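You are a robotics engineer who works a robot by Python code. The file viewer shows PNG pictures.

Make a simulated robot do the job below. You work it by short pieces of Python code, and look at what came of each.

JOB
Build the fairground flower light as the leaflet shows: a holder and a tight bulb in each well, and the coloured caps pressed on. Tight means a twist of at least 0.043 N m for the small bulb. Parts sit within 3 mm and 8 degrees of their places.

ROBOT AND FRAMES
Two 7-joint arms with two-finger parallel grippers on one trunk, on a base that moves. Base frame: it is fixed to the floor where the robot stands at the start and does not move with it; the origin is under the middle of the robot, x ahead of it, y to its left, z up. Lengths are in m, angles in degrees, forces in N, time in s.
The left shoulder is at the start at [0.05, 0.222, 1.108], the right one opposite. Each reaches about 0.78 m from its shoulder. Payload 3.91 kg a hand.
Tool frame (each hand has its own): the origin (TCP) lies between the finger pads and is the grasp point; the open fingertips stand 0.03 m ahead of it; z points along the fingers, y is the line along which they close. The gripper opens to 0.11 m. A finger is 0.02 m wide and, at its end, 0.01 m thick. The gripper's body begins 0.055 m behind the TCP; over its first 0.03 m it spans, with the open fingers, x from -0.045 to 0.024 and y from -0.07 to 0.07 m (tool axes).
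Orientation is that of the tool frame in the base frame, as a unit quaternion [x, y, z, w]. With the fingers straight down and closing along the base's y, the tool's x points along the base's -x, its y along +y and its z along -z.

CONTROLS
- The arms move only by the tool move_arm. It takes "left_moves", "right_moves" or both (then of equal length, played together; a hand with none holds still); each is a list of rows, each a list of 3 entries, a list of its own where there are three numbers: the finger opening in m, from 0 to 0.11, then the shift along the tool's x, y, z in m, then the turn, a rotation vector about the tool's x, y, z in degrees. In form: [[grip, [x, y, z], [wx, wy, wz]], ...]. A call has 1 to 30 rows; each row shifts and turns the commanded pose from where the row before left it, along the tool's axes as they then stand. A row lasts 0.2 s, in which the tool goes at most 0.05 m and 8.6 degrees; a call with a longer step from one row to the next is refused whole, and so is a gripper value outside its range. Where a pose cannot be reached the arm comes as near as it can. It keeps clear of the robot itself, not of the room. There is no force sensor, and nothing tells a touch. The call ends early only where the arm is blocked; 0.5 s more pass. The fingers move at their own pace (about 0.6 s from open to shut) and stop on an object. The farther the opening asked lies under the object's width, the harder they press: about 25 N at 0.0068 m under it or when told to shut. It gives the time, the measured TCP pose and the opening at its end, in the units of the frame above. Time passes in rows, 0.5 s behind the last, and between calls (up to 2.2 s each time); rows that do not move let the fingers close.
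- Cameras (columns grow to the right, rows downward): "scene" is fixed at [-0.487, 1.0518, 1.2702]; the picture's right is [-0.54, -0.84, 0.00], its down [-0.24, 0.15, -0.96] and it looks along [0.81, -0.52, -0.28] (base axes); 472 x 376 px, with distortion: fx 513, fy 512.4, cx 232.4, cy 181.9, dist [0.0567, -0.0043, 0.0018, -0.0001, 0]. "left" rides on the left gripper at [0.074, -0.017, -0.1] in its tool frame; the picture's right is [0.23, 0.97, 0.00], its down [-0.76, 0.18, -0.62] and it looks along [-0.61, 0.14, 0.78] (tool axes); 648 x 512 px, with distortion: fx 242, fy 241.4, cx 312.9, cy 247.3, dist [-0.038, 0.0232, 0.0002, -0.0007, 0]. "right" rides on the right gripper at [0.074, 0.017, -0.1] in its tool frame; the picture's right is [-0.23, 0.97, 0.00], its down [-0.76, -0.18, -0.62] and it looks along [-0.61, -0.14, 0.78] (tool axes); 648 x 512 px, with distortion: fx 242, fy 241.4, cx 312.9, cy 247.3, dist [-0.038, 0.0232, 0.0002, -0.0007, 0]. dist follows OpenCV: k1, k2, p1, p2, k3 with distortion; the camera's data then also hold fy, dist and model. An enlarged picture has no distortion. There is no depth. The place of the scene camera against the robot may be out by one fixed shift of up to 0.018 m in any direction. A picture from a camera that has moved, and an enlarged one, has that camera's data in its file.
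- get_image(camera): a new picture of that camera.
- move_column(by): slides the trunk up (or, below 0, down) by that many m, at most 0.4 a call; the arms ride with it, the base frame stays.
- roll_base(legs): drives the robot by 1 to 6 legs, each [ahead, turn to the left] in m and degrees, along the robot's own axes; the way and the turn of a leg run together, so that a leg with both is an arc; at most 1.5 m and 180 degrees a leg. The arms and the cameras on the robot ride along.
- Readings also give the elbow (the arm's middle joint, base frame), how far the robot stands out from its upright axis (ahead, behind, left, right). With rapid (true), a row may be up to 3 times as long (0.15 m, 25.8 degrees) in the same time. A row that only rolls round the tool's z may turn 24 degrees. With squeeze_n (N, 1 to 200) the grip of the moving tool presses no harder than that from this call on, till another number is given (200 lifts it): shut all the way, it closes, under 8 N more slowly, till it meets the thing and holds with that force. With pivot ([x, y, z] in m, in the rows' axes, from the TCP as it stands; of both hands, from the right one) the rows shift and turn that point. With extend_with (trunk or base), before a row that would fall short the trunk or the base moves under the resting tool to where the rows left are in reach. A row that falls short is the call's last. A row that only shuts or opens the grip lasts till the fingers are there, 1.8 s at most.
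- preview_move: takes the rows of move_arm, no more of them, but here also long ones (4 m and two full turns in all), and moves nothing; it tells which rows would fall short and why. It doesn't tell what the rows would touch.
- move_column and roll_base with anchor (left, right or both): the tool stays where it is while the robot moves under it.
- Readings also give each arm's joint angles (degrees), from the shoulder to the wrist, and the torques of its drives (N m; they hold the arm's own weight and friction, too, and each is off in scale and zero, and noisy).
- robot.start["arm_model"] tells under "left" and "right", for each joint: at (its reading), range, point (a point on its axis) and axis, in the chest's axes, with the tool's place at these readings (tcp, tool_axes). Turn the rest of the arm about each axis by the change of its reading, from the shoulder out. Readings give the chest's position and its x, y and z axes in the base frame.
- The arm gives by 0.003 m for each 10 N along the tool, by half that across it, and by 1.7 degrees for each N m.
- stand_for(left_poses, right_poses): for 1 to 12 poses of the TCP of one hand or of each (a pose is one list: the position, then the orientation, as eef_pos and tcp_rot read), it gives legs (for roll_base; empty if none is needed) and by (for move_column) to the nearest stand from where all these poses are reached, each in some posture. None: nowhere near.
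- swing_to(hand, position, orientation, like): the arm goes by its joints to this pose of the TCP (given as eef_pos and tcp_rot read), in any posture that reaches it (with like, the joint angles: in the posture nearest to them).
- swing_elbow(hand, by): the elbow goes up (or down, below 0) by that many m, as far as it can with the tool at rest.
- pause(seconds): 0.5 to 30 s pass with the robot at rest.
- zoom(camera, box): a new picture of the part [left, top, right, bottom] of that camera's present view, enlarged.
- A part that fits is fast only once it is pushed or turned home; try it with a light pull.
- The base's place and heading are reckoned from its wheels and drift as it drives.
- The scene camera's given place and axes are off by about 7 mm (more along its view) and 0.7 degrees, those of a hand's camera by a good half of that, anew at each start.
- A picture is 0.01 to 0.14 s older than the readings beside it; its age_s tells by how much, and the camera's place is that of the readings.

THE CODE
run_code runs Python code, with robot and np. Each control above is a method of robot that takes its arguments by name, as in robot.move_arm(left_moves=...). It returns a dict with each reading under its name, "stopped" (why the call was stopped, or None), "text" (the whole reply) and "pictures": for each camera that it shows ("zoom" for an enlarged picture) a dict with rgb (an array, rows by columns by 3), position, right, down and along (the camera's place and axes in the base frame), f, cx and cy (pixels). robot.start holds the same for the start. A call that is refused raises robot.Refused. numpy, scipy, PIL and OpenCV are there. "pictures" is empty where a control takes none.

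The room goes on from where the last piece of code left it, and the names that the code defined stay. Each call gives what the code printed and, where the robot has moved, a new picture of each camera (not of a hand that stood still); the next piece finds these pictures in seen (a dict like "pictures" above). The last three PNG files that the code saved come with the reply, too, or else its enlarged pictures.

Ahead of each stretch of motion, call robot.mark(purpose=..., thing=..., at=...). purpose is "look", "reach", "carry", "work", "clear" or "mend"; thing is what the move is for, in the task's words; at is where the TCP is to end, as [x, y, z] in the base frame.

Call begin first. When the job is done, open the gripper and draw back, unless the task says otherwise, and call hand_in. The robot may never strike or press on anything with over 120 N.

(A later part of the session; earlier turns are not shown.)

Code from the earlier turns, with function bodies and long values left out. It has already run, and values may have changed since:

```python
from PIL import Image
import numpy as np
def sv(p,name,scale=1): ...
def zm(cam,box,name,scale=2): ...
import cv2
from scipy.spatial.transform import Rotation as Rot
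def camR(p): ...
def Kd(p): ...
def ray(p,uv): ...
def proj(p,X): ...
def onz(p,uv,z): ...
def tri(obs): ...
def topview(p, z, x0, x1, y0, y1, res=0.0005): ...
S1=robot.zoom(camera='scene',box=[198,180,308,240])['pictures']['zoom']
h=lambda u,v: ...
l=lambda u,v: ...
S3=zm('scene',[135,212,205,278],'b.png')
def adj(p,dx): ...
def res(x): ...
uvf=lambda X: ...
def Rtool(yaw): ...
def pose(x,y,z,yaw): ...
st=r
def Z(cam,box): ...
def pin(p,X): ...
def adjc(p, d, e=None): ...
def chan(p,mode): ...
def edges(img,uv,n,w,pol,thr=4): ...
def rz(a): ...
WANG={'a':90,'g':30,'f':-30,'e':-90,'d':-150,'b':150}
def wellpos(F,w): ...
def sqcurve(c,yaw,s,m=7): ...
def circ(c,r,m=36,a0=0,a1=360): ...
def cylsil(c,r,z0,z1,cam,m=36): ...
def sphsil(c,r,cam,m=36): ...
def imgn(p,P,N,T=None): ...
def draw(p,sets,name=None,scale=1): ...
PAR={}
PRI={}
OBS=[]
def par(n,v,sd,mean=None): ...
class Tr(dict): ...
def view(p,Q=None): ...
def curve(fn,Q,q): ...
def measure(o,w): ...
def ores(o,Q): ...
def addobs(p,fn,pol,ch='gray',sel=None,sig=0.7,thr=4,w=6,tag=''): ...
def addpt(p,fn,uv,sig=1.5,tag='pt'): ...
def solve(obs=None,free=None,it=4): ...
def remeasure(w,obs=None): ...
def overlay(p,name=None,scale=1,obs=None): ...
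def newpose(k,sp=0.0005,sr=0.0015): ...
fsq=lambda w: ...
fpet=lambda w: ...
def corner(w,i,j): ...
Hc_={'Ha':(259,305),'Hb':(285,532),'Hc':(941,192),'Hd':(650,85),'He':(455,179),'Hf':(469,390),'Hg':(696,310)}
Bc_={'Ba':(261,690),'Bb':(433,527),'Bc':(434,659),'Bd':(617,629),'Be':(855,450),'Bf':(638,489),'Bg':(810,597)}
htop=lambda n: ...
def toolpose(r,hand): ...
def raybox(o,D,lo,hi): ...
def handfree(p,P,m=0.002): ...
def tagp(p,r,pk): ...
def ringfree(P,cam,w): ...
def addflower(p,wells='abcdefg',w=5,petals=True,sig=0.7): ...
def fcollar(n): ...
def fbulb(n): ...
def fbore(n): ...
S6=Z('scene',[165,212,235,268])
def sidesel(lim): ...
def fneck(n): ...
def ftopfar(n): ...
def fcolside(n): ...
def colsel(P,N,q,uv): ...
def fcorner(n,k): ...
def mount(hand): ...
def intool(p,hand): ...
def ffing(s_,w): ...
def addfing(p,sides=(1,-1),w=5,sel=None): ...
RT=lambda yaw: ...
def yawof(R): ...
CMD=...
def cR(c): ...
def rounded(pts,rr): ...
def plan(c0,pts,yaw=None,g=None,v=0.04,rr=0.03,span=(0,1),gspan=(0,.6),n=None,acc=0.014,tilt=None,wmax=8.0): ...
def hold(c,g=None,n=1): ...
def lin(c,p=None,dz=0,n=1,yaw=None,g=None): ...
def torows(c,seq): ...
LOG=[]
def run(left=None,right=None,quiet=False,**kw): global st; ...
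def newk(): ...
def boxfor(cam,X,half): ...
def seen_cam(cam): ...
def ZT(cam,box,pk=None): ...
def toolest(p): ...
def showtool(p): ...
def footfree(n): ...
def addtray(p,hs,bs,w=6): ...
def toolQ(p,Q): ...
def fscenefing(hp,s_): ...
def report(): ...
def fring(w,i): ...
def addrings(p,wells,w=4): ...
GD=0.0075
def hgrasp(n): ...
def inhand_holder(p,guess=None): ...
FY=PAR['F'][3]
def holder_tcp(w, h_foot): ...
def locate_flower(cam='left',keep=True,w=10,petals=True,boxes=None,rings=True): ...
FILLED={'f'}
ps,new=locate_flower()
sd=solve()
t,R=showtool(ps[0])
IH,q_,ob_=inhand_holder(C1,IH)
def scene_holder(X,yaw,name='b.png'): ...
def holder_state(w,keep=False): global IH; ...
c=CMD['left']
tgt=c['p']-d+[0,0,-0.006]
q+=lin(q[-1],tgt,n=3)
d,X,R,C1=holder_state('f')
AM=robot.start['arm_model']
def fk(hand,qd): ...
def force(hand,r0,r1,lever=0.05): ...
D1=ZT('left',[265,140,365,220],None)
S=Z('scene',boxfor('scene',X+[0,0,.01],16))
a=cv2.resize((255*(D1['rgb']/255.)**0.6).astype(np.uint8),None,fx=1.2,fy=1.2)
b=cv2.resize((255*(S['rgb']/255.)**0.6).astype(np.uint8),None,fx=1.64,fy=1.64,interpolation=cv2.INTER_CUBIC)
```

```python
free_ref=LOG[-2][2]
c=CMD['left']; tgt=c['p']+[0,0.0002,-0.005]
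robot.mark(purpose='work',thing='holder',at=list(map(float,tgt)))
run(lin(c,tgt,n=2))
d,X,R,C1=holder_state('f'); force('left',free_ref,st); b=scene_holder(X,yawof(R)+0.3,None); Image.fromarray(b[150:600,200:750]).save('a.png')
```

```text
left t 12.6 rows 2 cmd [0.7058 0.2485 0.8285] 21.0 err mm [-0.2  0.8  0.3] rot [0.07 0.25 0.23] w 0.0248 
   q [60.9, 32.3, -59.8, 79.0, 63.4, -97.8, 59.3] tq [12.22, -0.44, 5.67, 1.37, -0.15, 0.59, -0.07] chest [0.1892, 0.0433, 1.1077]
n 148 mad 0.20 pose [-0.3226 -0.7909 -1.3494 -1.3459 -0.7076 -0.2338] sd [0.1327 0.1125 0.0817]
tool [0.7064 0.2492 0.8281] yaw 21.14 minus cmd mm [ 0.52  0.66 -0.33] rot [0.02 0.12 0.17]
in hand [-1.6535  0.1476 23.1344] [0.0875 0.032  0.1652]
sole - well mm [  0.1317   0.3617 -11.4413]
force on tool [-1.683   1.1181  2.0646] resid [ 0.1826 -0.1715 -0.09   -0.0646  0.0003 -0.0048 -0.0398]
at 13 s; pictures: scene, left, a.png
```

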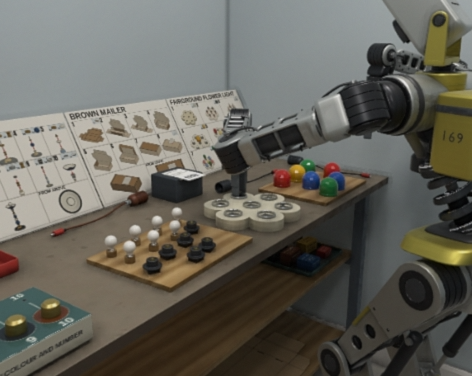

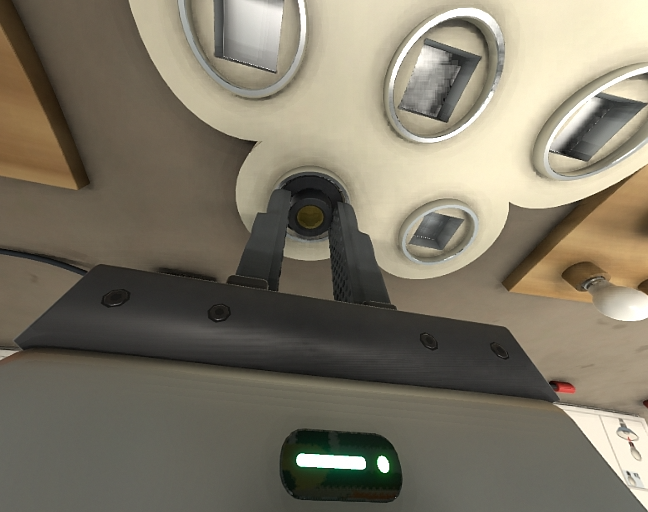

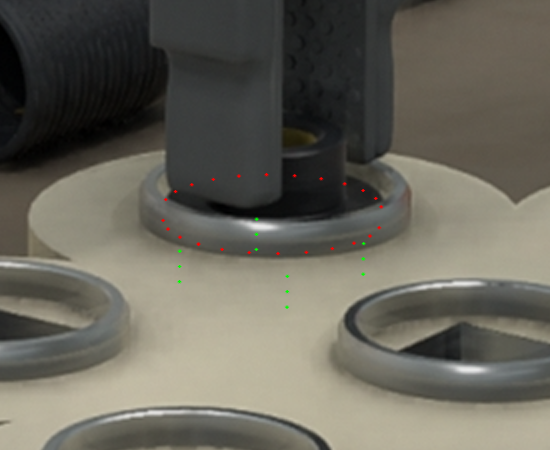

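```python
c=CMD['left']; tgt=c['p']+[0,0,0.0035]
robot.mark(purpose='work',thing='holder',at=list(map(float,tgt)))
q=lin(c,dz=-0.004,n=1); q+=hold(q[-1]); q+=lin(q[-1],tgt,n=2)
run(q)
d,X,R,C1=holder_state('f'); force('left',free_ref,st)
def flower_scene(name=None):
    S=Z('scene',[198,180,308,240]); q=view(S)
    P=np.vstack([fpet(k)(PAR,0)[0] for k in WANG]+[circ(wellpos(PAR['F'],k)+[0,0,PAR['rt'][2]],PAR['rt'][0],16)[0] for k in 'abcdefg'])
    return draw(S,[(pin(q,P),(0,255,0))],name,2)
Image.fromarray(flower_scene()[120:600]).save('a.png')
```

```text
left t 13.7 rows 4 cmd [0.7058 0.2485 0.832 ] 21.0 err mm [-0.3 -0.4 -1. ] rot [-0.13  0.09  0.12] w 0.0248 
   q [61.0, 32.4, -59.6, 79.4, 63.5, -98.0, 59.4] tq [12.85, 1.02, 6.08, 2.02, 0.0, 0.15, 0.0] chest [0.1885, 0.0437, 1.1069]
n 148 mad 0.19 pose [-0.0206  0.2711 -0.9647 -0.1241 -1.8912  0.1864] sd [0.1329 0.1165 0.0834]
tool [0.7066 0.2492 0.8305] yaw 21.09 minus cmd mm [ 0.76  0.66 -1.44] rot [-0.1  -0.05  0.12]
in hand [-0.8856 -0.0515 21.8276] [0.0672 0.027  0.1367]
sole - well mm [-0.1175 -0.1948 -7.7448]
force on tool [ 0.2187  0.3295 -1.1717] resid [-0.0768  0.902  -0.1472  0.2539  0.0161  0.0316  0.03  ]
at 14 s; pictures: scene, a.png
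```

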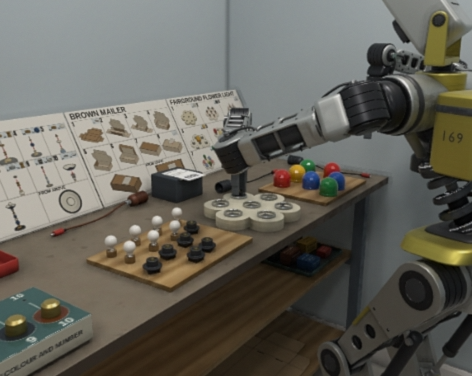

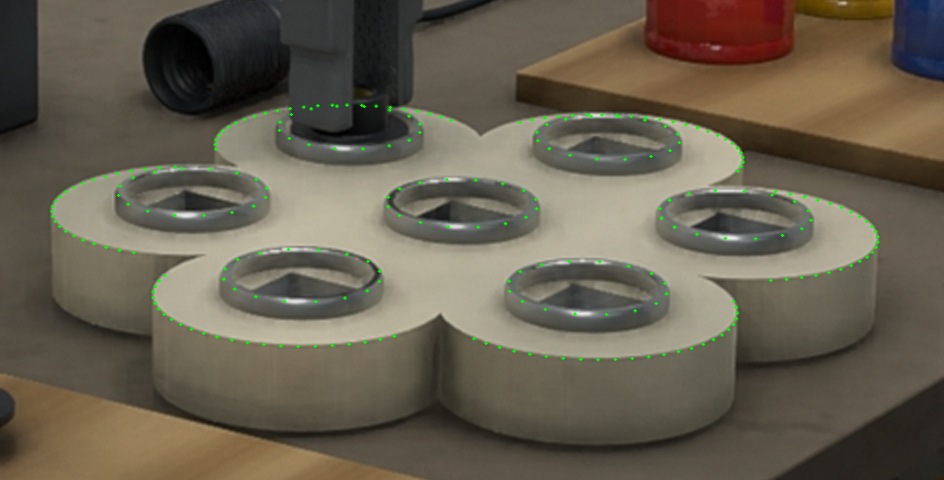

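```python
c=CMD['left']; seat=c['p']+[0.0001,0.0002,-0.0037-0.0005]; tgt=seat+[0,0,-0.010]
robot.mark(purpose='work',thing='holder',at=list(map(float,tgt)))
q=lin(c,dz=0.0105,n=2); q+=hold(q[-1]); q+=lin(q[-1],seat,n=3); q+=lin(q[-1],tgt,n=3)
run(q)
def inhand_holder(p,guess=None,collar=True,fixz=False):
    q=intool(p,p['cam']); par('ih',guess if guess is not None else [0,0,PAR['fg'][2]-GD],[.003,.0005,.002] if not fixz else [.003,.0005,.00001]); n0=len(OBS)
    fb=lambda Q,c:circ(Q['ih']+[0,0,Q['hd'][5]-Q['hb'][1]],Q['hb'][0],36)
    def fc(Q,c): return circ(Q['ih']+[0,0,Q['hd'][5]-Q['hd'][1]],Q['hd'][3],20,-40,40)
    a=addobs(q,fb,-1,ch='rb',w=12,tag='ih',thr=2); solve([a],free={'ih'}); remeasure(4,[a]); solve([a],free={'ih'})
    b=addobs(q,fc,+1,ch='r',w=5,tag='ih',thr=3) if collar else None; ob=[o for o in (a,b) if o]
    solve(ob,free={'ih'}); remeasure(3,ob); sd=solve(ob,free={'ih'}); del OBS[n0:]
    print('in hand',PAR['ih']*1e3,sd['ih']*1e3); return PAR['ih'].copy(),q,ob
def seat_state(w):
    # holder in its well: take the bore's place on the well's axis
    ps,new=locate_flower(keep=False); t,R=showtool(ps[0]); C1=ZT('left',[250,150,400,268],ps[0]['pk']); W=wellpos(PAR['F'],w)
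    g=R.T@(t*0+W+[0,0,0.016]-t); par('sz',[0,0,(R@IH+t)[2]-W[2]],[.0002,.0002,.01]); n0=len(OBS)
    fb=lambda Q,c:circ(W+Q['sz']-[0,0,Q['hd'][5]-Q['hb'][1]],Q['hb'][0],36)
    a=addobs(C1,fb,-1,ch='rb',w=16,tag='ih',thr=2); a['sig']=3; solve([a],free={'sz'}); a['sig']=.7; remeasure(4,[a]); solve([a],free={'sz'}); del OBS[n0:]
    print('neck top over flower mm',PAR['sz']*1e3,' in hand',R.T@(W+PAR['sz']-t)*1e3); return PAR['sz'][2],C1,a
z_,C1,a=seat_state('f'); force('left',free_ref,st)
b=scene_holder(wellpos(PAR['F'],'f')+[0,0,z_-PAR['hd'][5]],FY,None); Image.fromarray(np.hstack([overlay(C1,obs=[a])[:450],b[150:600,200:750]])).save('a.png')
```

```text
left t 15.6 rows 9 cmd [0.7059 0.2487 0.8178] 21.0 err mm [-0.   0.4  8.4] rot [ 0.04 -0.23  0.12] w 0.0252 
   q [60.3, 32.2, -59.4, 78.9, 62.8, -97.4, 59.0] tq [6.54, -0.42, 1.96, -0.39, -0.25, 0.82, -0.04] chest [0.1887, 0.0433, 1.1061]
n 144 mad 0.22 pose [-0.7857 -0.418   0.2765 -0.5883 -2.6386 -0.2555] sd [0.1315 0.1086 0.0801]
tool [0.7067 0.2493 0.8265] yaw 21.10 minus cmd mm [0.76 0.57 8.73] rot [-0.1  -0.27  0.13]
neck top over flower mm [ 0.0121 -0.016  16.4413]  in hand [-0.8763 -0.0222 20.9595]
force on tool [-2.718   1.3792 15.689 ] resid [ 0.5401 -0.1457 -0.4097 -0.0212 -0.0009 -0.0023 -0.0097]
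at 16 s; pictures: scene, left, a.png
```

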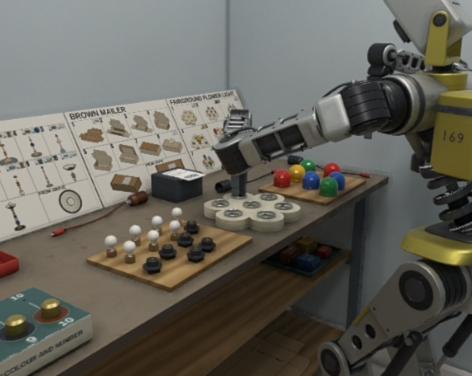

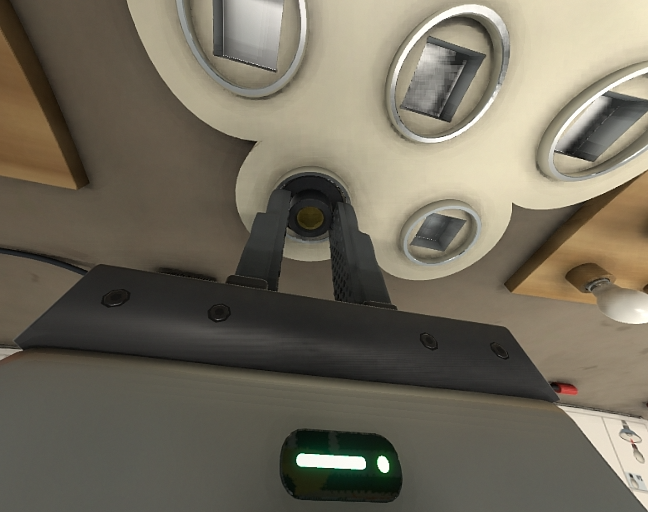

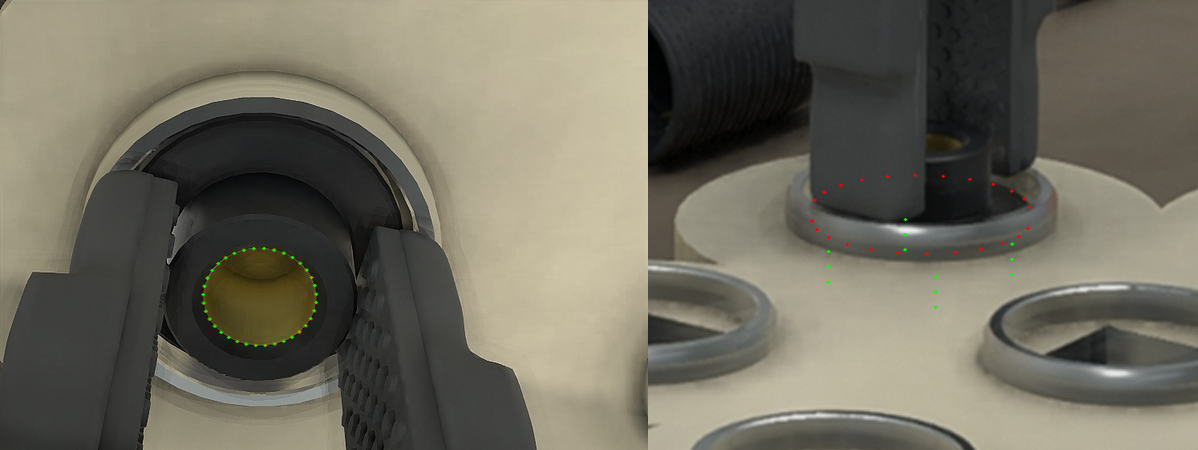

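```python
c=CMD['left']; tgt=np.r_[c['p'][:2],0.8275+0.003]
robot.mark(purpose='work',thing='holder',at=list(map(float,tgt)))
run(lin(c,tgt,n=3))
z_,C1,a=seat_state('f'); force('left',free_ref,st)
Image.fromarray(flower_scene()[120:600]).save('a.png')
```

```text
left t 16.6 rows 3 cmd [0.7059 0.2487 0.8305] 21.0 err mm [-0.2 -0.3 -1. ] rot [-0.11 -0.02  0.01] w 0.0247 
   q [60.7, 32.3, -59.1, 79.4, 63.2, -98.1, 59.2] tq [12.91, 1.21, 6.08, 1.92, -0.04, -0.04, 0.03] chest [0.1885, 0.0429, 1.1075]
n 151 mad 0.20 pose [-0.5648 -0.2219 -0.3105  0.4989 -2.4593  0.8855] sd [0.1312 0.1149 0.082 ]
tool [0.7068 0.2493 0.8298] yaw 21.06 minus cmd mm [ 0.82  0.56 -0.67] rot [-0.14 -0.04  0.09]
neck top over flower mm [-0.0238 -0.0295 20.0197]  in hand [-0.8638 -0.0093 20.718 ]
force on tool [ 0.7264 -0.2763 -1.6022] resid [-0.053   0.7615 -0.1388  0.2163  0.0136  0.0268  0.0599]
at 17 s; pictures: scene, left, a.png
```

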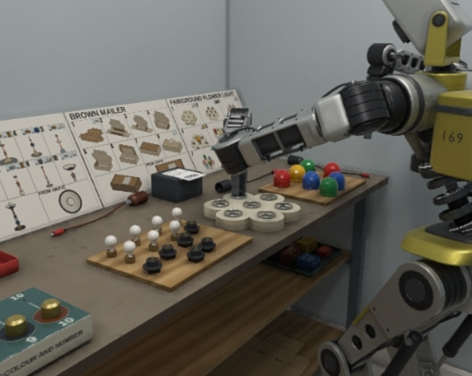

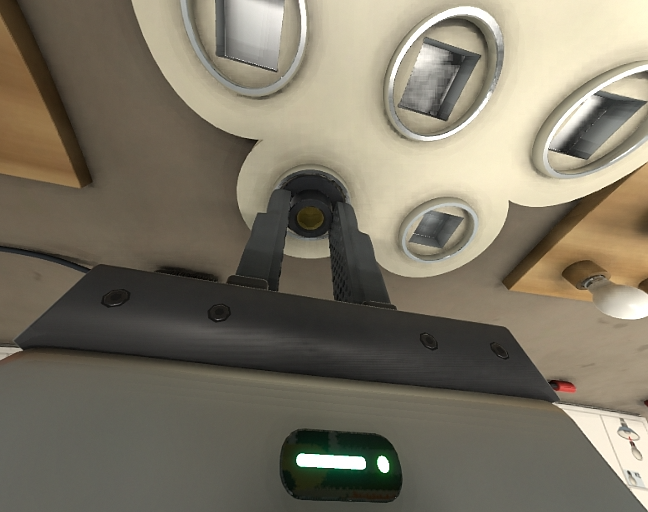

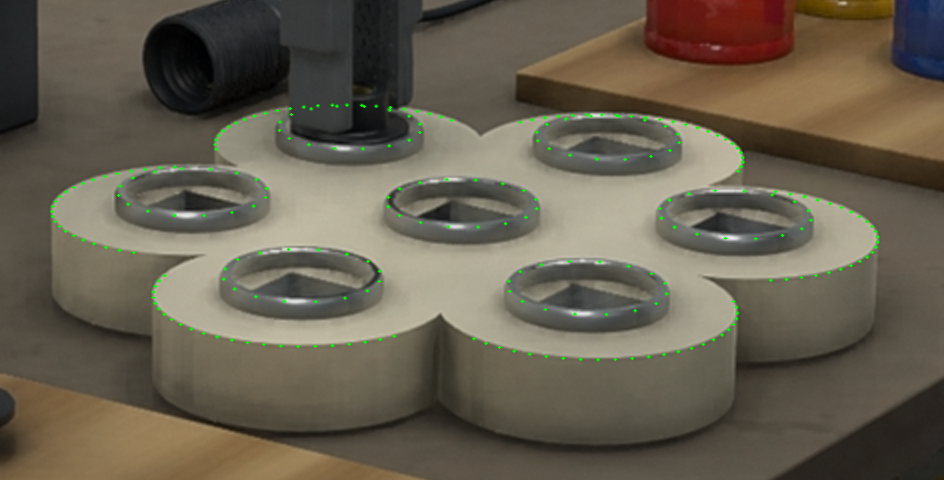

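```python
IH=np.array([-0.00087,-0.00002,0.02072])
c=CMD['left']; tgt=c['p']+[0,0,0.0115]
robot.mark(purpose='work',thing='holder',at=list(map(float,tgt)))
run(lin(c,tgt,n=2))
d,X,R,C1=holder_state('f'); force('left',free_ref,st); free_ref2=st
def flower_shift(S=None,skip=''):
    S=Z('scene',[198,180,308,240]); F0=PAR['F'].copy(); P0=PRI['F']; n0=len(OBS)
    ob=[addobs(S,fpet(k),-1,w=4,thr=3) for k in WANG if k not in skip]; ob=[o for o in ob if o]; del OBS[n0:]
    PRI['F']=(F0.copy(),np.array([.005,.005,1e-5,3,1e-6])); solve(ob,free={'F'}); remeasure(2.5,ob); solve(ob,free={'F'}); d=PAR['F']-F0; PAR['F']=F0; PRI['F']=P0
    print('flower shift mm',d[:2]*1e3,'deg %.2f'%d[3]); return d
flower_shift()
Zs=Z; Z=lambda cam,box:S1
flower_shift(); Z=Zs
b=scene_holder(X,yawof(R)+0.3,None); Image.fromarray(np.hstack([C1['rgb'][:450],b[150:600,200:750]])).save('a.png')
```

```text
left t 17.3 rows 2 cmd [0.7059 0.2487 0.842 ] 21.0 err mm [-0.1 -0.9 -0.5] rot [-0.11 -0.02  0.01] w 0.0247 
   q [61.7, 32.3, -58.7, 79.7, 63.7, -99.5, 59.5] tq [12.85, 0.42, 6.02, 1.43, -0.04, -0.04, 0.02] chest [0.1885, 0.0428, 1.1076]
n 165 mad 0.19 pose [-0.5975  0.5085 -1.8345  0.345  -2.042   1.8293] sd [0.1415 0.1309 0.0921]
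tool [0.7073 0.2493 0.8404] yaw 21.10 minus cmd mm [ 1.39  0.54 -1.57] rot [-0.13 -0.06  0.13]
in hand [-0.5766 -0.065  20.2737] [0.0704 0.0278 0.1395]
sole - well mm [ 0.3327 -0.2733  3.7161]
force on tool [ 0.6234 -0.2383 -0.82  ] resid [ 0.2124 -0.0156 -0.0161 -0.1743  0.022   0.0026  0.0499]
flower shift mm [ 1.4556 -0.8669] deg 0.03
flower shift mm [ 1.4949 -0.9254] deg -0.01
at 17 s; pictures: scene, left, a.png
```

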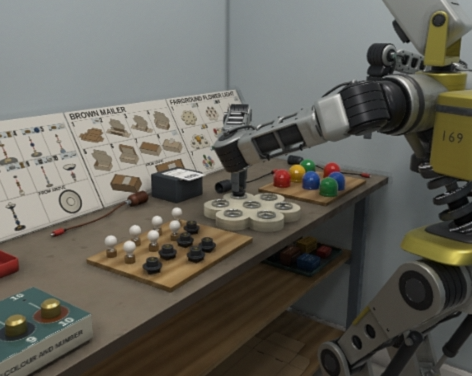

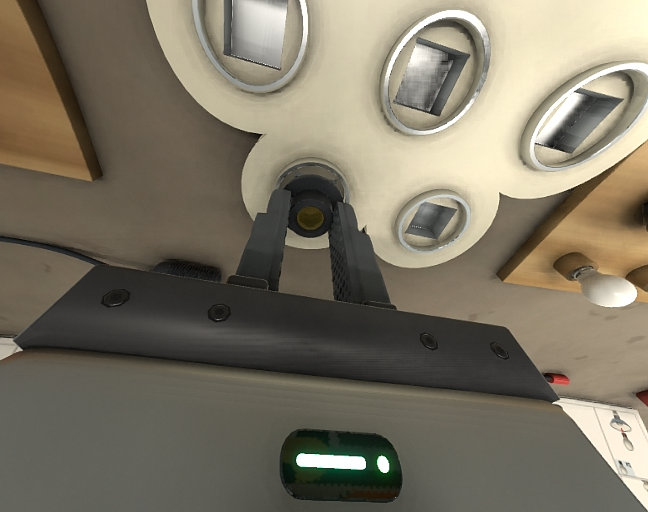

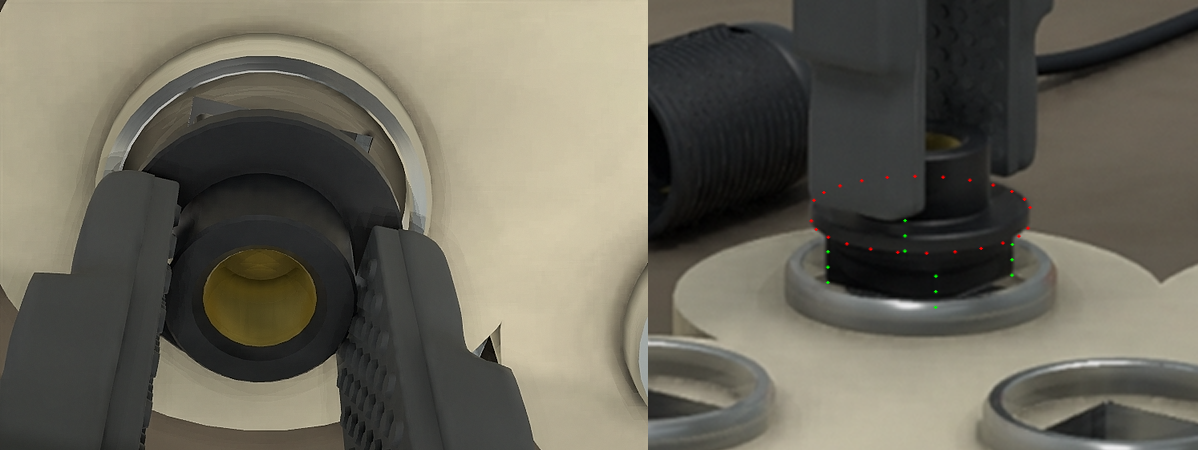

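```python
c=CMD['left']; tgt=c['p']+[-0.0001,0.0003,-0.0085]
robot.mark(purpose='work',thing='holder',at=list(map(float,tgt)))
run(lin(c,tgt,n=3))
d,X,R,C1=holder_state('f'); force('left',free_ref,st)
Image.fromarray(C1['rgb'][:330,60:500]).save('a.png')
```

```text
left t 18.3 rows 3 cmd [0.7058 0.249  0.8335] 21.0 err mm [-0.2  0.2 -0.3] rot [-0.13  0.09  0.01] w 0.0247 
   q [60.8, 32.3, -58.8, 79.6, 63.3, -98.5, 59.3] tq [12.28, 1.37, 6.01, 1.6, -0.08, -0.02, -0.05] chest [0.1887, 0.043, 1.1075]
n 155 mad 0.17 pose [ 0.4233  0.4029 -0.4441  0.6753 -1.8404  0.0528] sd [0.1351 0.1202 0.0845]
tool [0.7068 0.2494 0.8329] yaw 21.10 minus cmd mm [ 0.94  0.4  -0.58] rot [-0.15 -0.08  0.13]
in hand [-0.5819 -0.0603 20.2723] [0.0645 0.0268 0.1317]
sole - well mm [-0.1986 -0.115  -3.7849]
force on tool [ 0.52   -0.4176 -0.409 ] resid [-0.1931  0.8268  0.075   0.0989  0.0305  0.0297 -0.0201]
at 18 s; pictures: scene, left, a.png
```

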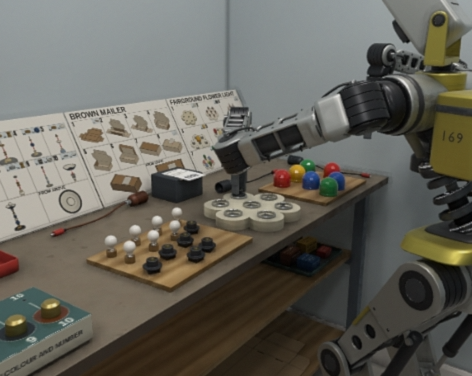

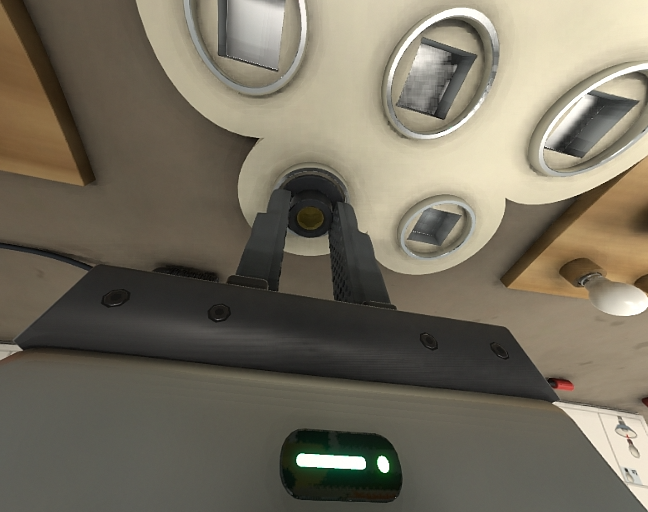

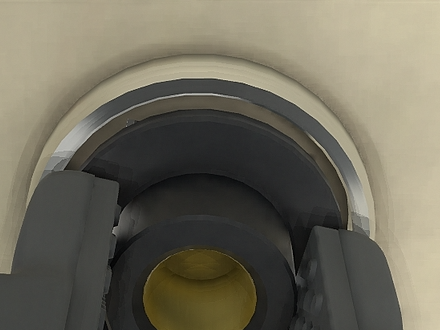

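```python
c=CMD['left']; xy=c['p'][:2]+[0.0001,0.0001]
robot.mark(purpose='work',thing='holder',at=list(map(float,np.r_[xy,0.8283])))
q=lin(c,np.r_[xy,0.827],n=2); q+=lin(q[-1],np.r_[xy,0.8145],n=3); q+=hold(q[-1],n=2); q+=lin(q[-1],np.r_[xy,0.8283],n=4)
run(q)
z_,C1,a=seat_state('f'); force('left',free_ref,st)
b=scene_holder(wellpos(PAR['F'],'f')+[0,0,z_-PAR['hd'][5]],FY,None); Image.fromarray(np.hstack([overlay(C1,obs=[a])[:450],b[150:600,200:750]])).save('a.png')
```

```text
left t 20.7 rows 11 cmd [0.7059 0.2491 0.8283] 21.0 err mm [-0.4 -0.3 -1.5] rot [-0.18  0.32  0.12] w 0.0247 
   q [60.2, 32.1, -58.8, 78.9, 62.9, -98.0, 58.8] tq [13.15, 2.2, 6.76, 1.84, -0.55, 0.07, -0.09] chest [0.1887, 0.0428, 1.1072]
n 141 mad 0.22 pose [ 1.1134 -0.5118  1.0547  1.1488 -2.5179  1.62  ] sd [0.1318 0.1108 0.0805]
tool [0.7069 0.2495 0.8262] yaw 21.08 minus cmd mm [ 0.97  0.35 -2.06] rot [-0.16  0.08  0.11]
neck top over flower mm [ 0.0008  0.0887 16.5878]  in hand [-0.7663 -0.032  20.5588]
force on tool [-0.8987 -1.6119 -2.2837] resid [-0.665   0.9681  0.1285  0.4575 -0.0095  0.0285 -0.06  ]
at 21 s; pictures: scene, left, a.png
```

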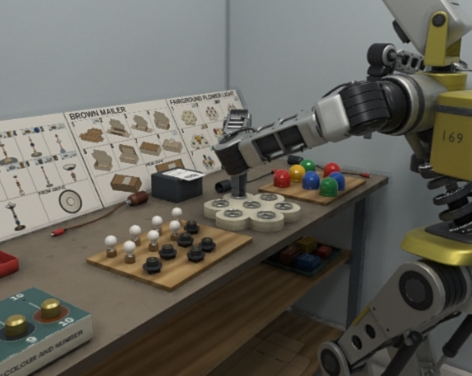

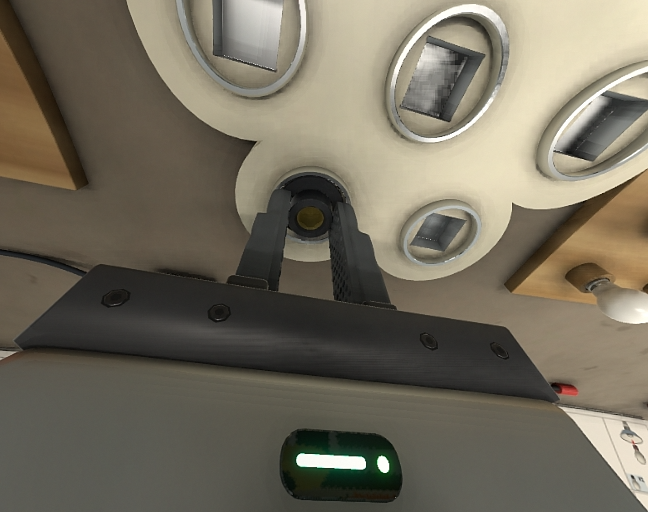

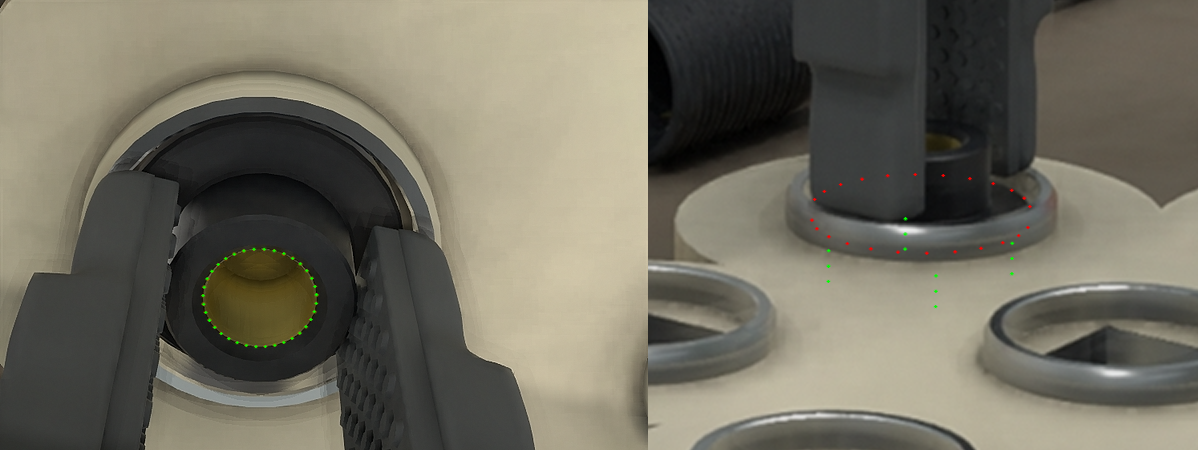

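```python
c=CMD['left']; tgt=c['p']+[0,0,0.0017]
robot.mark(purpose='work',thing='holder',at=list(map(float,tgt)))
run(lin(c,tgt,n=1))
z_,C1,a=seat_state('f'); force('left',free_ref,st); flower_shift()
Image.fromarray(flower_scene()[120:600]).save('a.png')
```

```text
left t 21.1 rows 1 cmd [0.7059 0.2491 0.83  ] 21.0 err mm [ 1.  -0.3 -2.3] rot [-0.15  0.2   0.23] w 0.0247 
   q [60.3, 32.0, -58.7, 78.7, 63.0, -98.2, 58.8] tq [14.25, 1.15, 6.54, 1.21, -0.74, 0.22, -0.07] chest [0.1884, 0.0428, 1.1075]
n 144 mad 0.21 pose [ 0.452   0.6331 -0.8724 -0.7065 -2.6133 -2.3545] sd [0.1327 0.1135 0.082 ]
tool [0.7071 0.2496 0.8273] yaw 21.14 minus cmd mm [ 1.13  0.43 -2.73] rot [-0.3   0.21  0.17]
neck top over flower mm [ 0.1092  0.1229 17.6071]  in hand [-0.7628 -0.0352 20.5713]
force on tool [-2.0065 -1.7848 -1.8955] resid [ 0.2523 -0.2023 -0.1816 -0.0235 -0.0061 -0.0061 -0.04  ]
flower shift mm [ 1.4709 -0.8675] deg 0.02
at 21 s; pictures: scene, a.png
```

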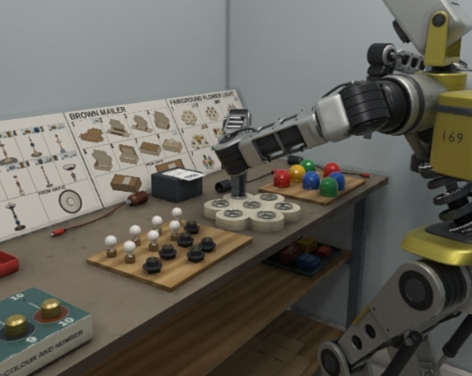

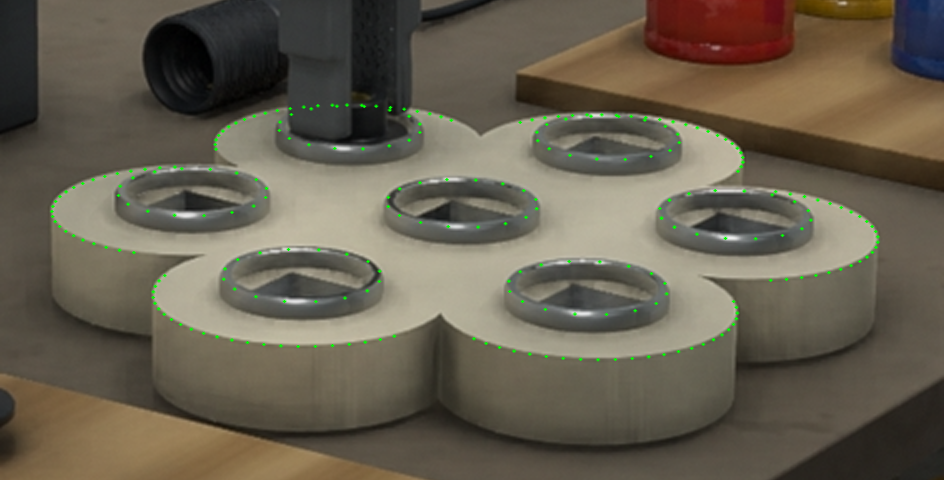

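```python
par('fo',[0.0126,0.0005],[.001,.001])
def ffoot(cfn,yfn,y0,cam0,zs=(0.001,0.002,0.003,0.004)):
    c0=cfn(PAR); v=(cam0-c0)[:2]; va=np.degrees(np.arctan2(v[1],v[0]))
    ks=[k for k in range(4) if np.cos(np.radians(y0+90*k-va))>0.25]
    sd_=np.array([-v[1],v[0],0])/np.linalg.norm(v); lat=[rz(y0+45+90*k)[:,0]@sd_ for k in range(4)]; kc=[(int(np.argmax(lat)),1),(int(np.argmin(lat)),-1)]
    def f(Q,cam):
        c=cfn(Q); y=yfn(Q); s_,r=Q['fo']; P=[];N=[];T=[]
        for k in ks:
            R=rz(y+90*k)
            for t in np.linspace(-.8,.8,10): P.append(c+R@[s_,t*s_,0]); N.append(R[:,0]); T.append(R[:,1])
        for k,sg_ in kc:
            for z in zs: P.append(c+rz(y+45+90*k)@[(s_-r)*2**.5,0,z]+sg_*sd_*r); N.append(sg_*sd_); T.append([0,0,1.])
        return np.array(P),np.array(N),np.array(T)
    return f
OBS[:]=[o for o in OBS if not o['tag'].startswith('foot')]
new=[]
for n in Hc_:
    PRI[n]=(PAR[n].copy(),np.array([.05,.05,3]))
    for P_ in (S3,S6):
        o=addobs(P_,ffoot((lambda n:lambda Q:np.r_[Q[n][:2],Q['zt'][0]])(n),(lambda n:lambda Q:Q[n][2])(n),PAR[n][2],view(P_)['position']),+1,ch='r',w=3,thr=3,tag='fte'+n)
        if o: new.append(o)
y0={n:PAR[n][2] for n in Hc_}
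solve(); remeasure(2.5,new); sd=solve()
for n in Hc_: print(n,PAR[n],round(y0[n],1),sd[n][2].round(2))
print(PAR['fo'],PAR['hd'],PAR['zt'],PAR['F'])
Image.fromarray(np.hstack([overlay(S3,scale=1.5,obs=new),overlay(S6,scale=1.5,obs=new)])).save('a.png')
c=CMD['left']; robot.mark(purpose='work',thing='holder',at=list(map(float,np.r_[c['p'][:2]-0.0002,0.8245])))
q=lin(c,np.r_[c['p'][:2]-0.0002,0.8245],n=2); run(q,quiet=True)
GD=0.0062; OFF=np.array([0.001,0.0,-0.0009])
def goto_holder(n,zt_=0.875):
    c=CMD['left']; tgt=hgrasp(n)-OFF
    robot.mark(purpose='reach',thing='holder',at=list(map(float,tgt)))
    q=hold(c,g=0.038); q+=plan(q[-1],[np.r_[c['p'][:2],zt_],np.r_[tgt[:2],zt_],tgt],yaw=PAR[n][2],v=0.04,rr=0.035,span=(.15,.8),acc=0.01); q+=hold(q[-1])+hold(q[-1],g=0.015)
    run(q)
goto_holder('Hb')
```

```text
Ha [ 0.5003  0.45   -0.9698] 0.2 0.72
Hb [  0.569    0.4795 -12.4977] -12.0 0.52
Hc [ 0.4208  0.6498 -4.5184] -5.1 0.68
Hd [ 0.4213  0.5473 22.2553] 21.5 0.62
He [ 0.4544  0.5005 36.6741] 37.2 0.65
Hf [ 0.5062  0.5299 22.9029] 21.8 0.71
Hg [ 0.4657  0.5938 13.5631] 15.4 0.7
[ 0.0121 -0.0011] [0.013  0.0117 0.0141 0.0204 0.0128 0.0276 0.0075] [0.7722] [ 0.6206  0.2628  0.7891 21.3789  0.088 ]
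left t 25.7 rows 16 cmd [0.568  0.4795 0.8242] -12.5 err mm [-0.4  1.2 -0.3] rot [-0.01 -0.11 -0.13] w 0.0248 
   q [40.9, 79.0, -52.2, 100.7, 79.7, -81.0, 6.7] tq [6.71, 6.78, 6.5, 0.2, -0.11, 0.02, 0.02] chest [0.1892, 0.0439, 1.1087]
at 26 s; pictures: scene, left, a.png
```

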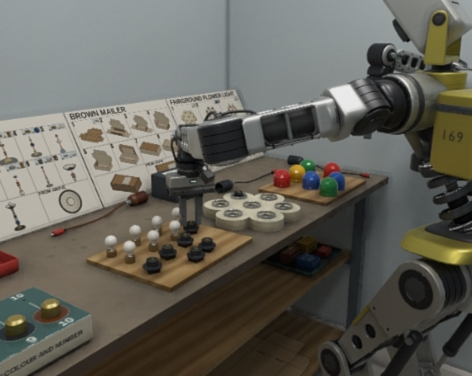

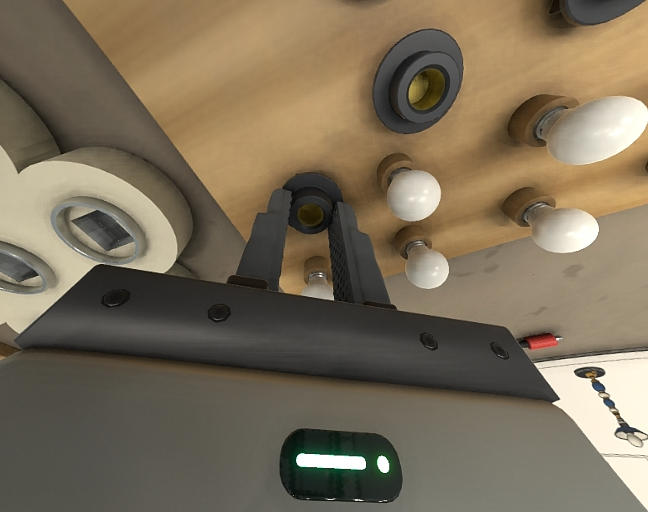

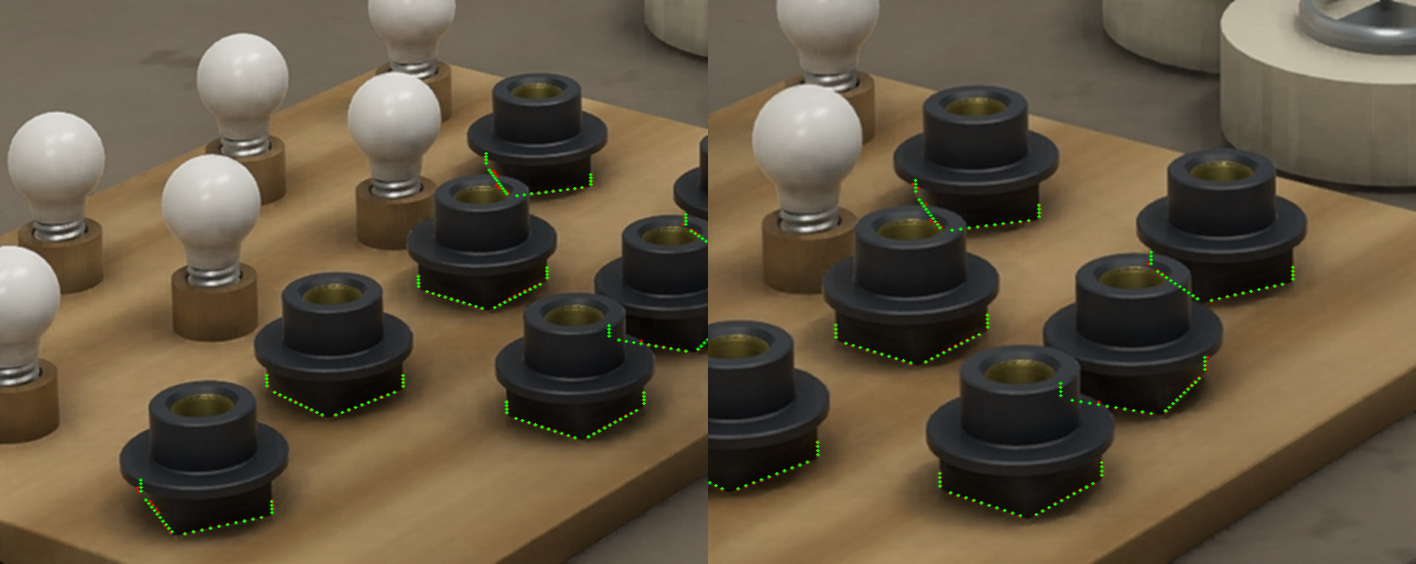

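```python
GONE={'Ha','Hb'}
def locate_tray(keep=True,w=10):
    pk=newk(); n0=len(OBS); ps=[]
    for box in ([[0,60,260,300],[330,0,648,300],[130,0,440,245]]):
        p=ZT('left',box,pk); ps.append(p)
        addtray(p,[n for n in Hc_ if n not in GONE],[n for n in Bc_ if n not in GONE],w=w)
        if box[0]==0: addflower(p,[k for k in 'ab' if k not in FILLED],w=w,petals=True)
    new=OBS[n0:]
    for o in new: o['sig']*=4
    solve(new,free={pk})
    for o in new: o['sig']/=4
    remeasure(5,new); solve(new,free={pk}); remeasure(2.5,new); sd=solve(new,free={pk})
    r=np.concatenate([ores(o,PAR)*o['sig'] for o in new]); print('n',len(r),'mad %.2f'%np.median(np.abs(r)),'pose',PAR[pk]*1e3,'sd',sd[pk][:3]*1e3)
    if not keep: del OBS[n0:]
    return ps,new
def scene_yaw(X,y0,w=3):
    S=Z('scene',boxfor('scene',X+[0,0,.01],30)); par('fy_',np.r_[X,y0],[.0006,.0006,.0005,4]); n0=len(OBS)
    o=addobs(S,ffoot(lambda Q:Q['fy_'][:3],lambda Q:Q['fy_'][3],y0,view(S)['position']),+1,ch='r',w=w,thr=2); del OBS[n0:]
    if o is None: print('no foot'); return y0,S['rgb']
    solve([o],free={'fy_'}); remeasure(2.5,[o]); sd=solve([o],free={'fy_'}); print('scene foot: shift',(PAR['fy_'][:3]-X)*1e3,'yaw %.2f (model %.2f) sd %.2f n %d'%(PAR['fy_'][3],y0,sd['fy_'][3],o['ok'].sum()))
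    return PAR['fy_'][3],overlay(S,scale=2,obs=[o])[200:560,250:700]
def after_grasp(n):
    global IH,YIH
    ps,new=locate_tray(keep=False); t,R=showtool(ps[0])
    C1=ZT('left',[250,150,400,268],ps[0]['pk']); IH,q_,ob_=inhand_holder(C1)
    X=t+R@(IH+[0,0,PAR['hd'][5]]); print('sole moved mm',(X-np.r_[PAR[n][:2],PAR['zt'][0]])*1e3)
    y,im=scene_yaw(X,PAR[n][2]); YIH=(y+PAR[n][2])/2-yawof(R); print('yaw in hand %.2f'%YIH); return im
def carry_holder(w,hf=0.011,zt_=0.885,off=np.array([0.0008,0.0006,-0.0009])):
    c=CMD['left']; tgt=holder_tcp(w,hf)-off
    robot.mark(purpose='carry',thing='holder',at=list(map(float,tgt)))
    run(plan(c,[np.r_[c['p'][:2],zt_],np.r_[tgt[:2],zt_],tgt],yaw=FY-YIH-0.15,v=0.04,rr=0.04,span=(.15,.85),acc=0.01))
FY=PAR['F'][3]
im1=after_grasp('Hb'); carry_holder('e'); FILLED={'f','e'}; free_ref=st
d,X,R,C1=holder_state('e',keep=True); y,im2=scene_yaw(X,yawof(R)+YIH)
Image.fromarray(np.hstack([im1,im2])).save('a.png')
```

```text
n 265 mad 0.17 pose [-0.6309  0.5888 -0.0981  0.1575 -0.9794 -0.4775] sd [0.1068 0.0639 0.06  ]
tool [0.5687 0.481  0.824 ] yaw -12.57 minus cmd mm [ 0.68  1.54 -0.2 ] rot [-0.03 -0.   -0.07]
in hand [-0.5055 -0.0524 23.8817] [0.0907 0.0312 0.1711]
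sole moved mm [0.1699 1.3451 0.3636]
scene foot: shift [-0.0636  0.2715 -0.3188] yaw -9.86 (model -12.50) sd 0.72 n 19
yaw in hand 1.39
left t 28.8 rows 14 cmd [0.6514 0.1801 0.8525] 19.8 err mm [2.6 0.2 0.3] rot [ 0.    0.   -0.26] w 0.0248 
   q [65.4, 31.6, -68.4, 94.1, 69.6, -99.0, 76.2] tq [11.69, 0.52, 6.4, 1.48, -0.21, 0.14, -0.01] chest [0.1895, 0.0431, 1.107]
n 178 mad 0.16 pose [1.1995 0.1952 0.075  0.2419 0.1685 1.5523] sd [0.169  0.1106 0.1374]
tool [0.6532 0.1803 0.8524] yaw 19.59 minus cmd mm [ 1.82  0.23 -0.1 ] rot [ 0.01  0.   -0.25]
in hand [-0.503  -0.056  23.8917] [0.0703 0.0284 0.1445]
sole - well mm [ 1.0259 -0.3833 11.7927]
scene foot: shift [0.2842 0.1261 0.3038] yaw 19.18 (model 20.98) sd 0.97 n 28
at 29 s; pictures: scene, left, a.png
```

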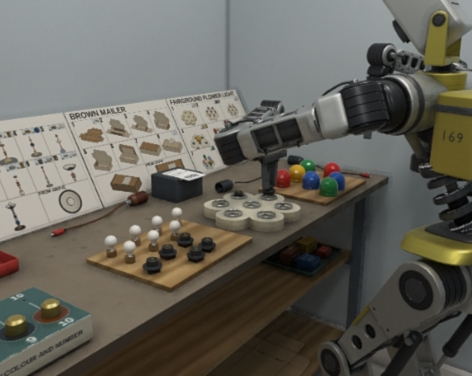

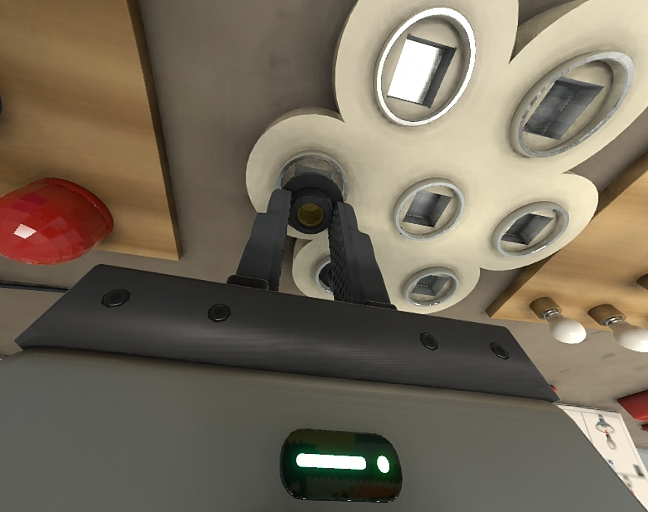

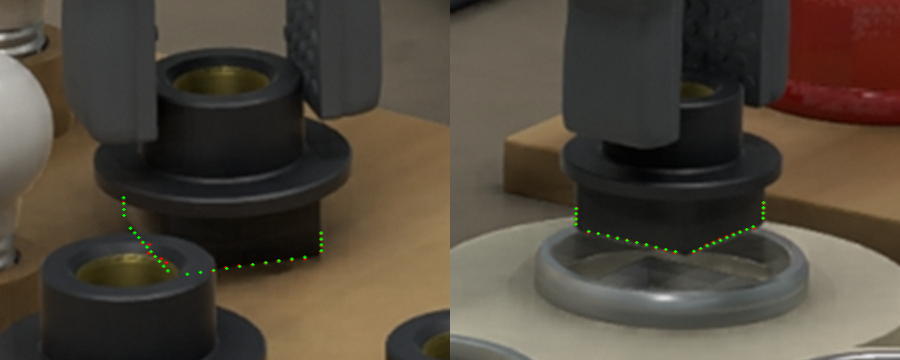

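```python
c=CMD['left']; tgt=c['p']+[-0.0006,0.0002,-(d[2]-0.002)]
robot.mark(purpose='carry',thing='holder',at=list(map(float,tgt)))
q=lin(c,np.r_[tgt[:2],c['p'][2]-0.005],yaw=c['yaw']+2.0); q+=lin(q[-1],tgt,n=1); run(q); free_ref=st
d,X,R,C1=holder_state('e')
Image.fromarray(C1['rgb'][:330,60:500]).save('a.png')
```

```text
left t 29.7 rows 2 cmd [0.6508 0.1803 0.8427] 21.8 err mm [ 0.5 -0.2  0.3] rot [ 0.11  0.02 -0.17] w 0.0248 
   q [64.1, 31.7, -68.6, 93.9, 68.5, -98.1, 77.9] tq [11.96, 0.03, 6.27, 1.48, -0.12, 0.08, 0.0] chest [0.1896, 0.0431, 1.107]
n 162 mad 0.16 pose [ 0.5194 -1.267  -0.6008 -1.2518 -0.1166  0.4413] sd [0.1615 0.1048 0.1365]
tool [0.6524 0.1811 0.8419] yaw 21.60 minus cmd mm [ 1.6   0.77 -0.77] rot [-0.   -0.02 -0.24]
in hand [-0.4665 -0.0603 23.8248] [0.0691 0.0285 0.1432]
sole - well mm [0.1784 0.3449 1.3945]
at 30 s; pictures: scene, left, a.png
```

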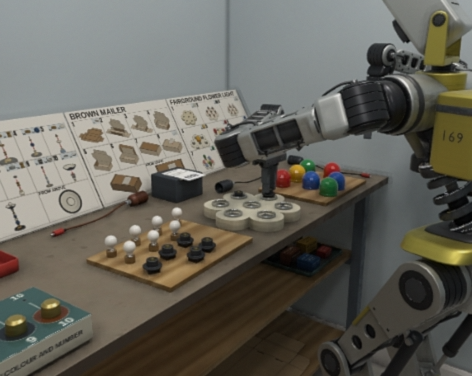

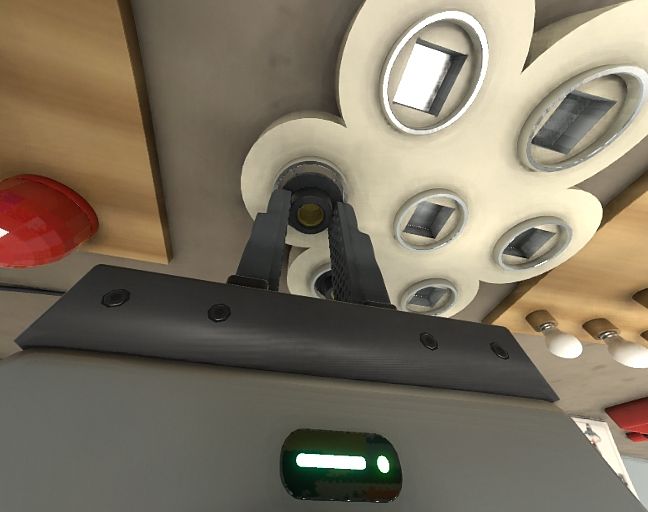

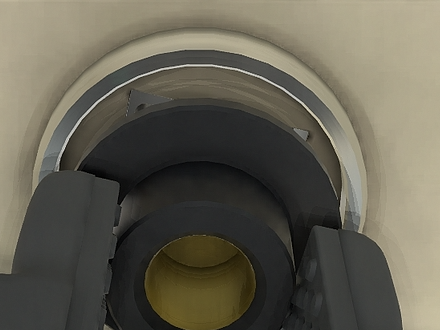

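```python
c=CMD['left']; tgt=c['p']+[-0.0001,-0.0002,-0.0065]
robot.mark(purpose='carry',thing='holder',at=list(map(float,tgt)))
run(lin(c,tgt,n=3))
d,X,R,C1=holder_state('e'); force('left',free_ref,st)
Image.fromarray(C1['rgb'][:330,60:500]).save('a.png')
```

```text
left t 30.6 rows 3 cmd [0.6507 0.1801 0.8362] 21.8 err mm [ 0.4  0.4 -0.7] rot [-0.02  0.11 -0.17] w 0.0248 
   q [63.5, 31.7, -68.9, 93.6, 68.0, -97.3, 77.6] tq [11.78, -0.16, 6.14, 1.34, -0.24, -0.09, 0.05] chest [0.1897, 0.0431, 1.1069]
n 155 mad 0.17 pose [ 0.2473 -0.6143  0.3749  0.8048  0.1309 -0.2136] sd [0.1524 0.0979 0.131 ]
tool [0.6521 0.1809 0.8353] yaw 21.56 minus cmd mm [ 1.45  0.77 -0.91] rot [-0.06  0.04 -0.28]
in hand [-0.4836 -0.0575 23.8435] [0.0659 0.0277 0.1389]
sole - well mm [-0.1064  0.0977 -5.2635]
force on tool [ 0.0196 -0.7152  0.2151] resid [-0.0849 -0.5639 -0.0018  0.0326 -0.0294 -0.0246  0.05  ]
at 31 s; pictures: scene, left, a.png
```

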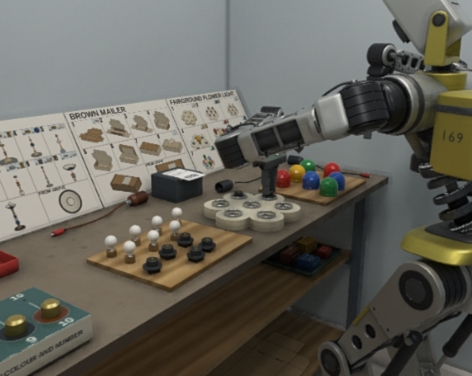

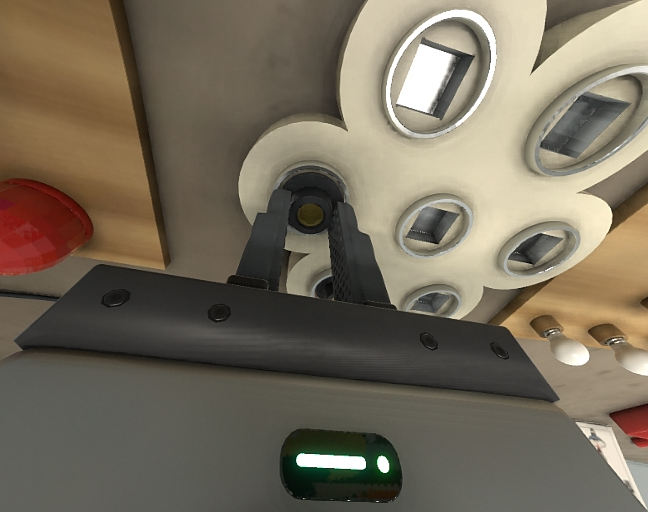

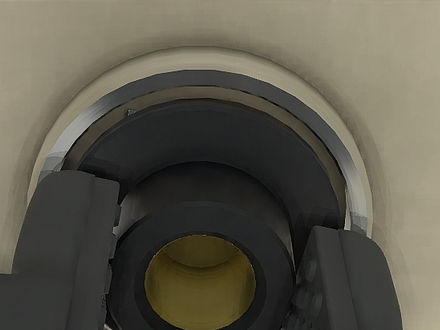

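```python
c=CMD['left']; tgt=np.r_[c['p'][:2],0.8125]
robot.mark(purpose='work',thing='holder',at=list(map(float,tgt)))
q=lin(c,np.r_[c['p'][:2],0.8304],n=2); q+=lin(q[-1],tgt,n=4); run(q)
z_,C1,a=seat_state('e'); force('left',free_ref,st)
t,R=toolest(C1); ihz=(t[2]-PAR['F'][2]-z_); print('in hand z',ihz)
b=scene_holder(wellpos(PAR['F'],'e')+[0,0,z_-PAR['hd'][5]],FY,None); Image.fromarray(np.hstack([overlay(C1,obs=[a])[:450],b[150:600,200:750]])).save('a.png')
```

```text
left t 32.0 rows 6 cmd [0.6507 0.1801 0.8125] 21.8 err mm [ 1.5 -0.5 13.5] rot [ 0.16 -0.2  -0.28] w 0.0253 
   q [62.5, 31.3, -69.3, 92.5, 66.7, -96.2, 77.0] tq [1.31, -1.44, -0.37, -1.75, -0.51, 1.61, 0.03] chest [0.1866, 0.0433, 1.1083]
n 133 mad 0.16 pose [ 1.1405 -0.2095  0.1946 -0.0343 -1.5891  1.3475] sd [0.1436 0.0909 0.1259]
tool [0.6524 0.1808 0.8261] yaw 21.54 minus cmd mm [ 1.73  0.65 13.58] rot [ 0.05 -0.23 -0.3 ]
neck top over flower mm [ 0.1349  0.0604 16.3261]  in hand [-0.3342  0.0112 20.6587]
force on tool [-5.0165  4.3867 29.2474] resid [-0.1822 -0.7505  0.1741 -0.1442 -0.0154 -0.0314  0.0306]
in hand z 0.020657139618222055
at 32 s; pictures: scene, left, a.png
```

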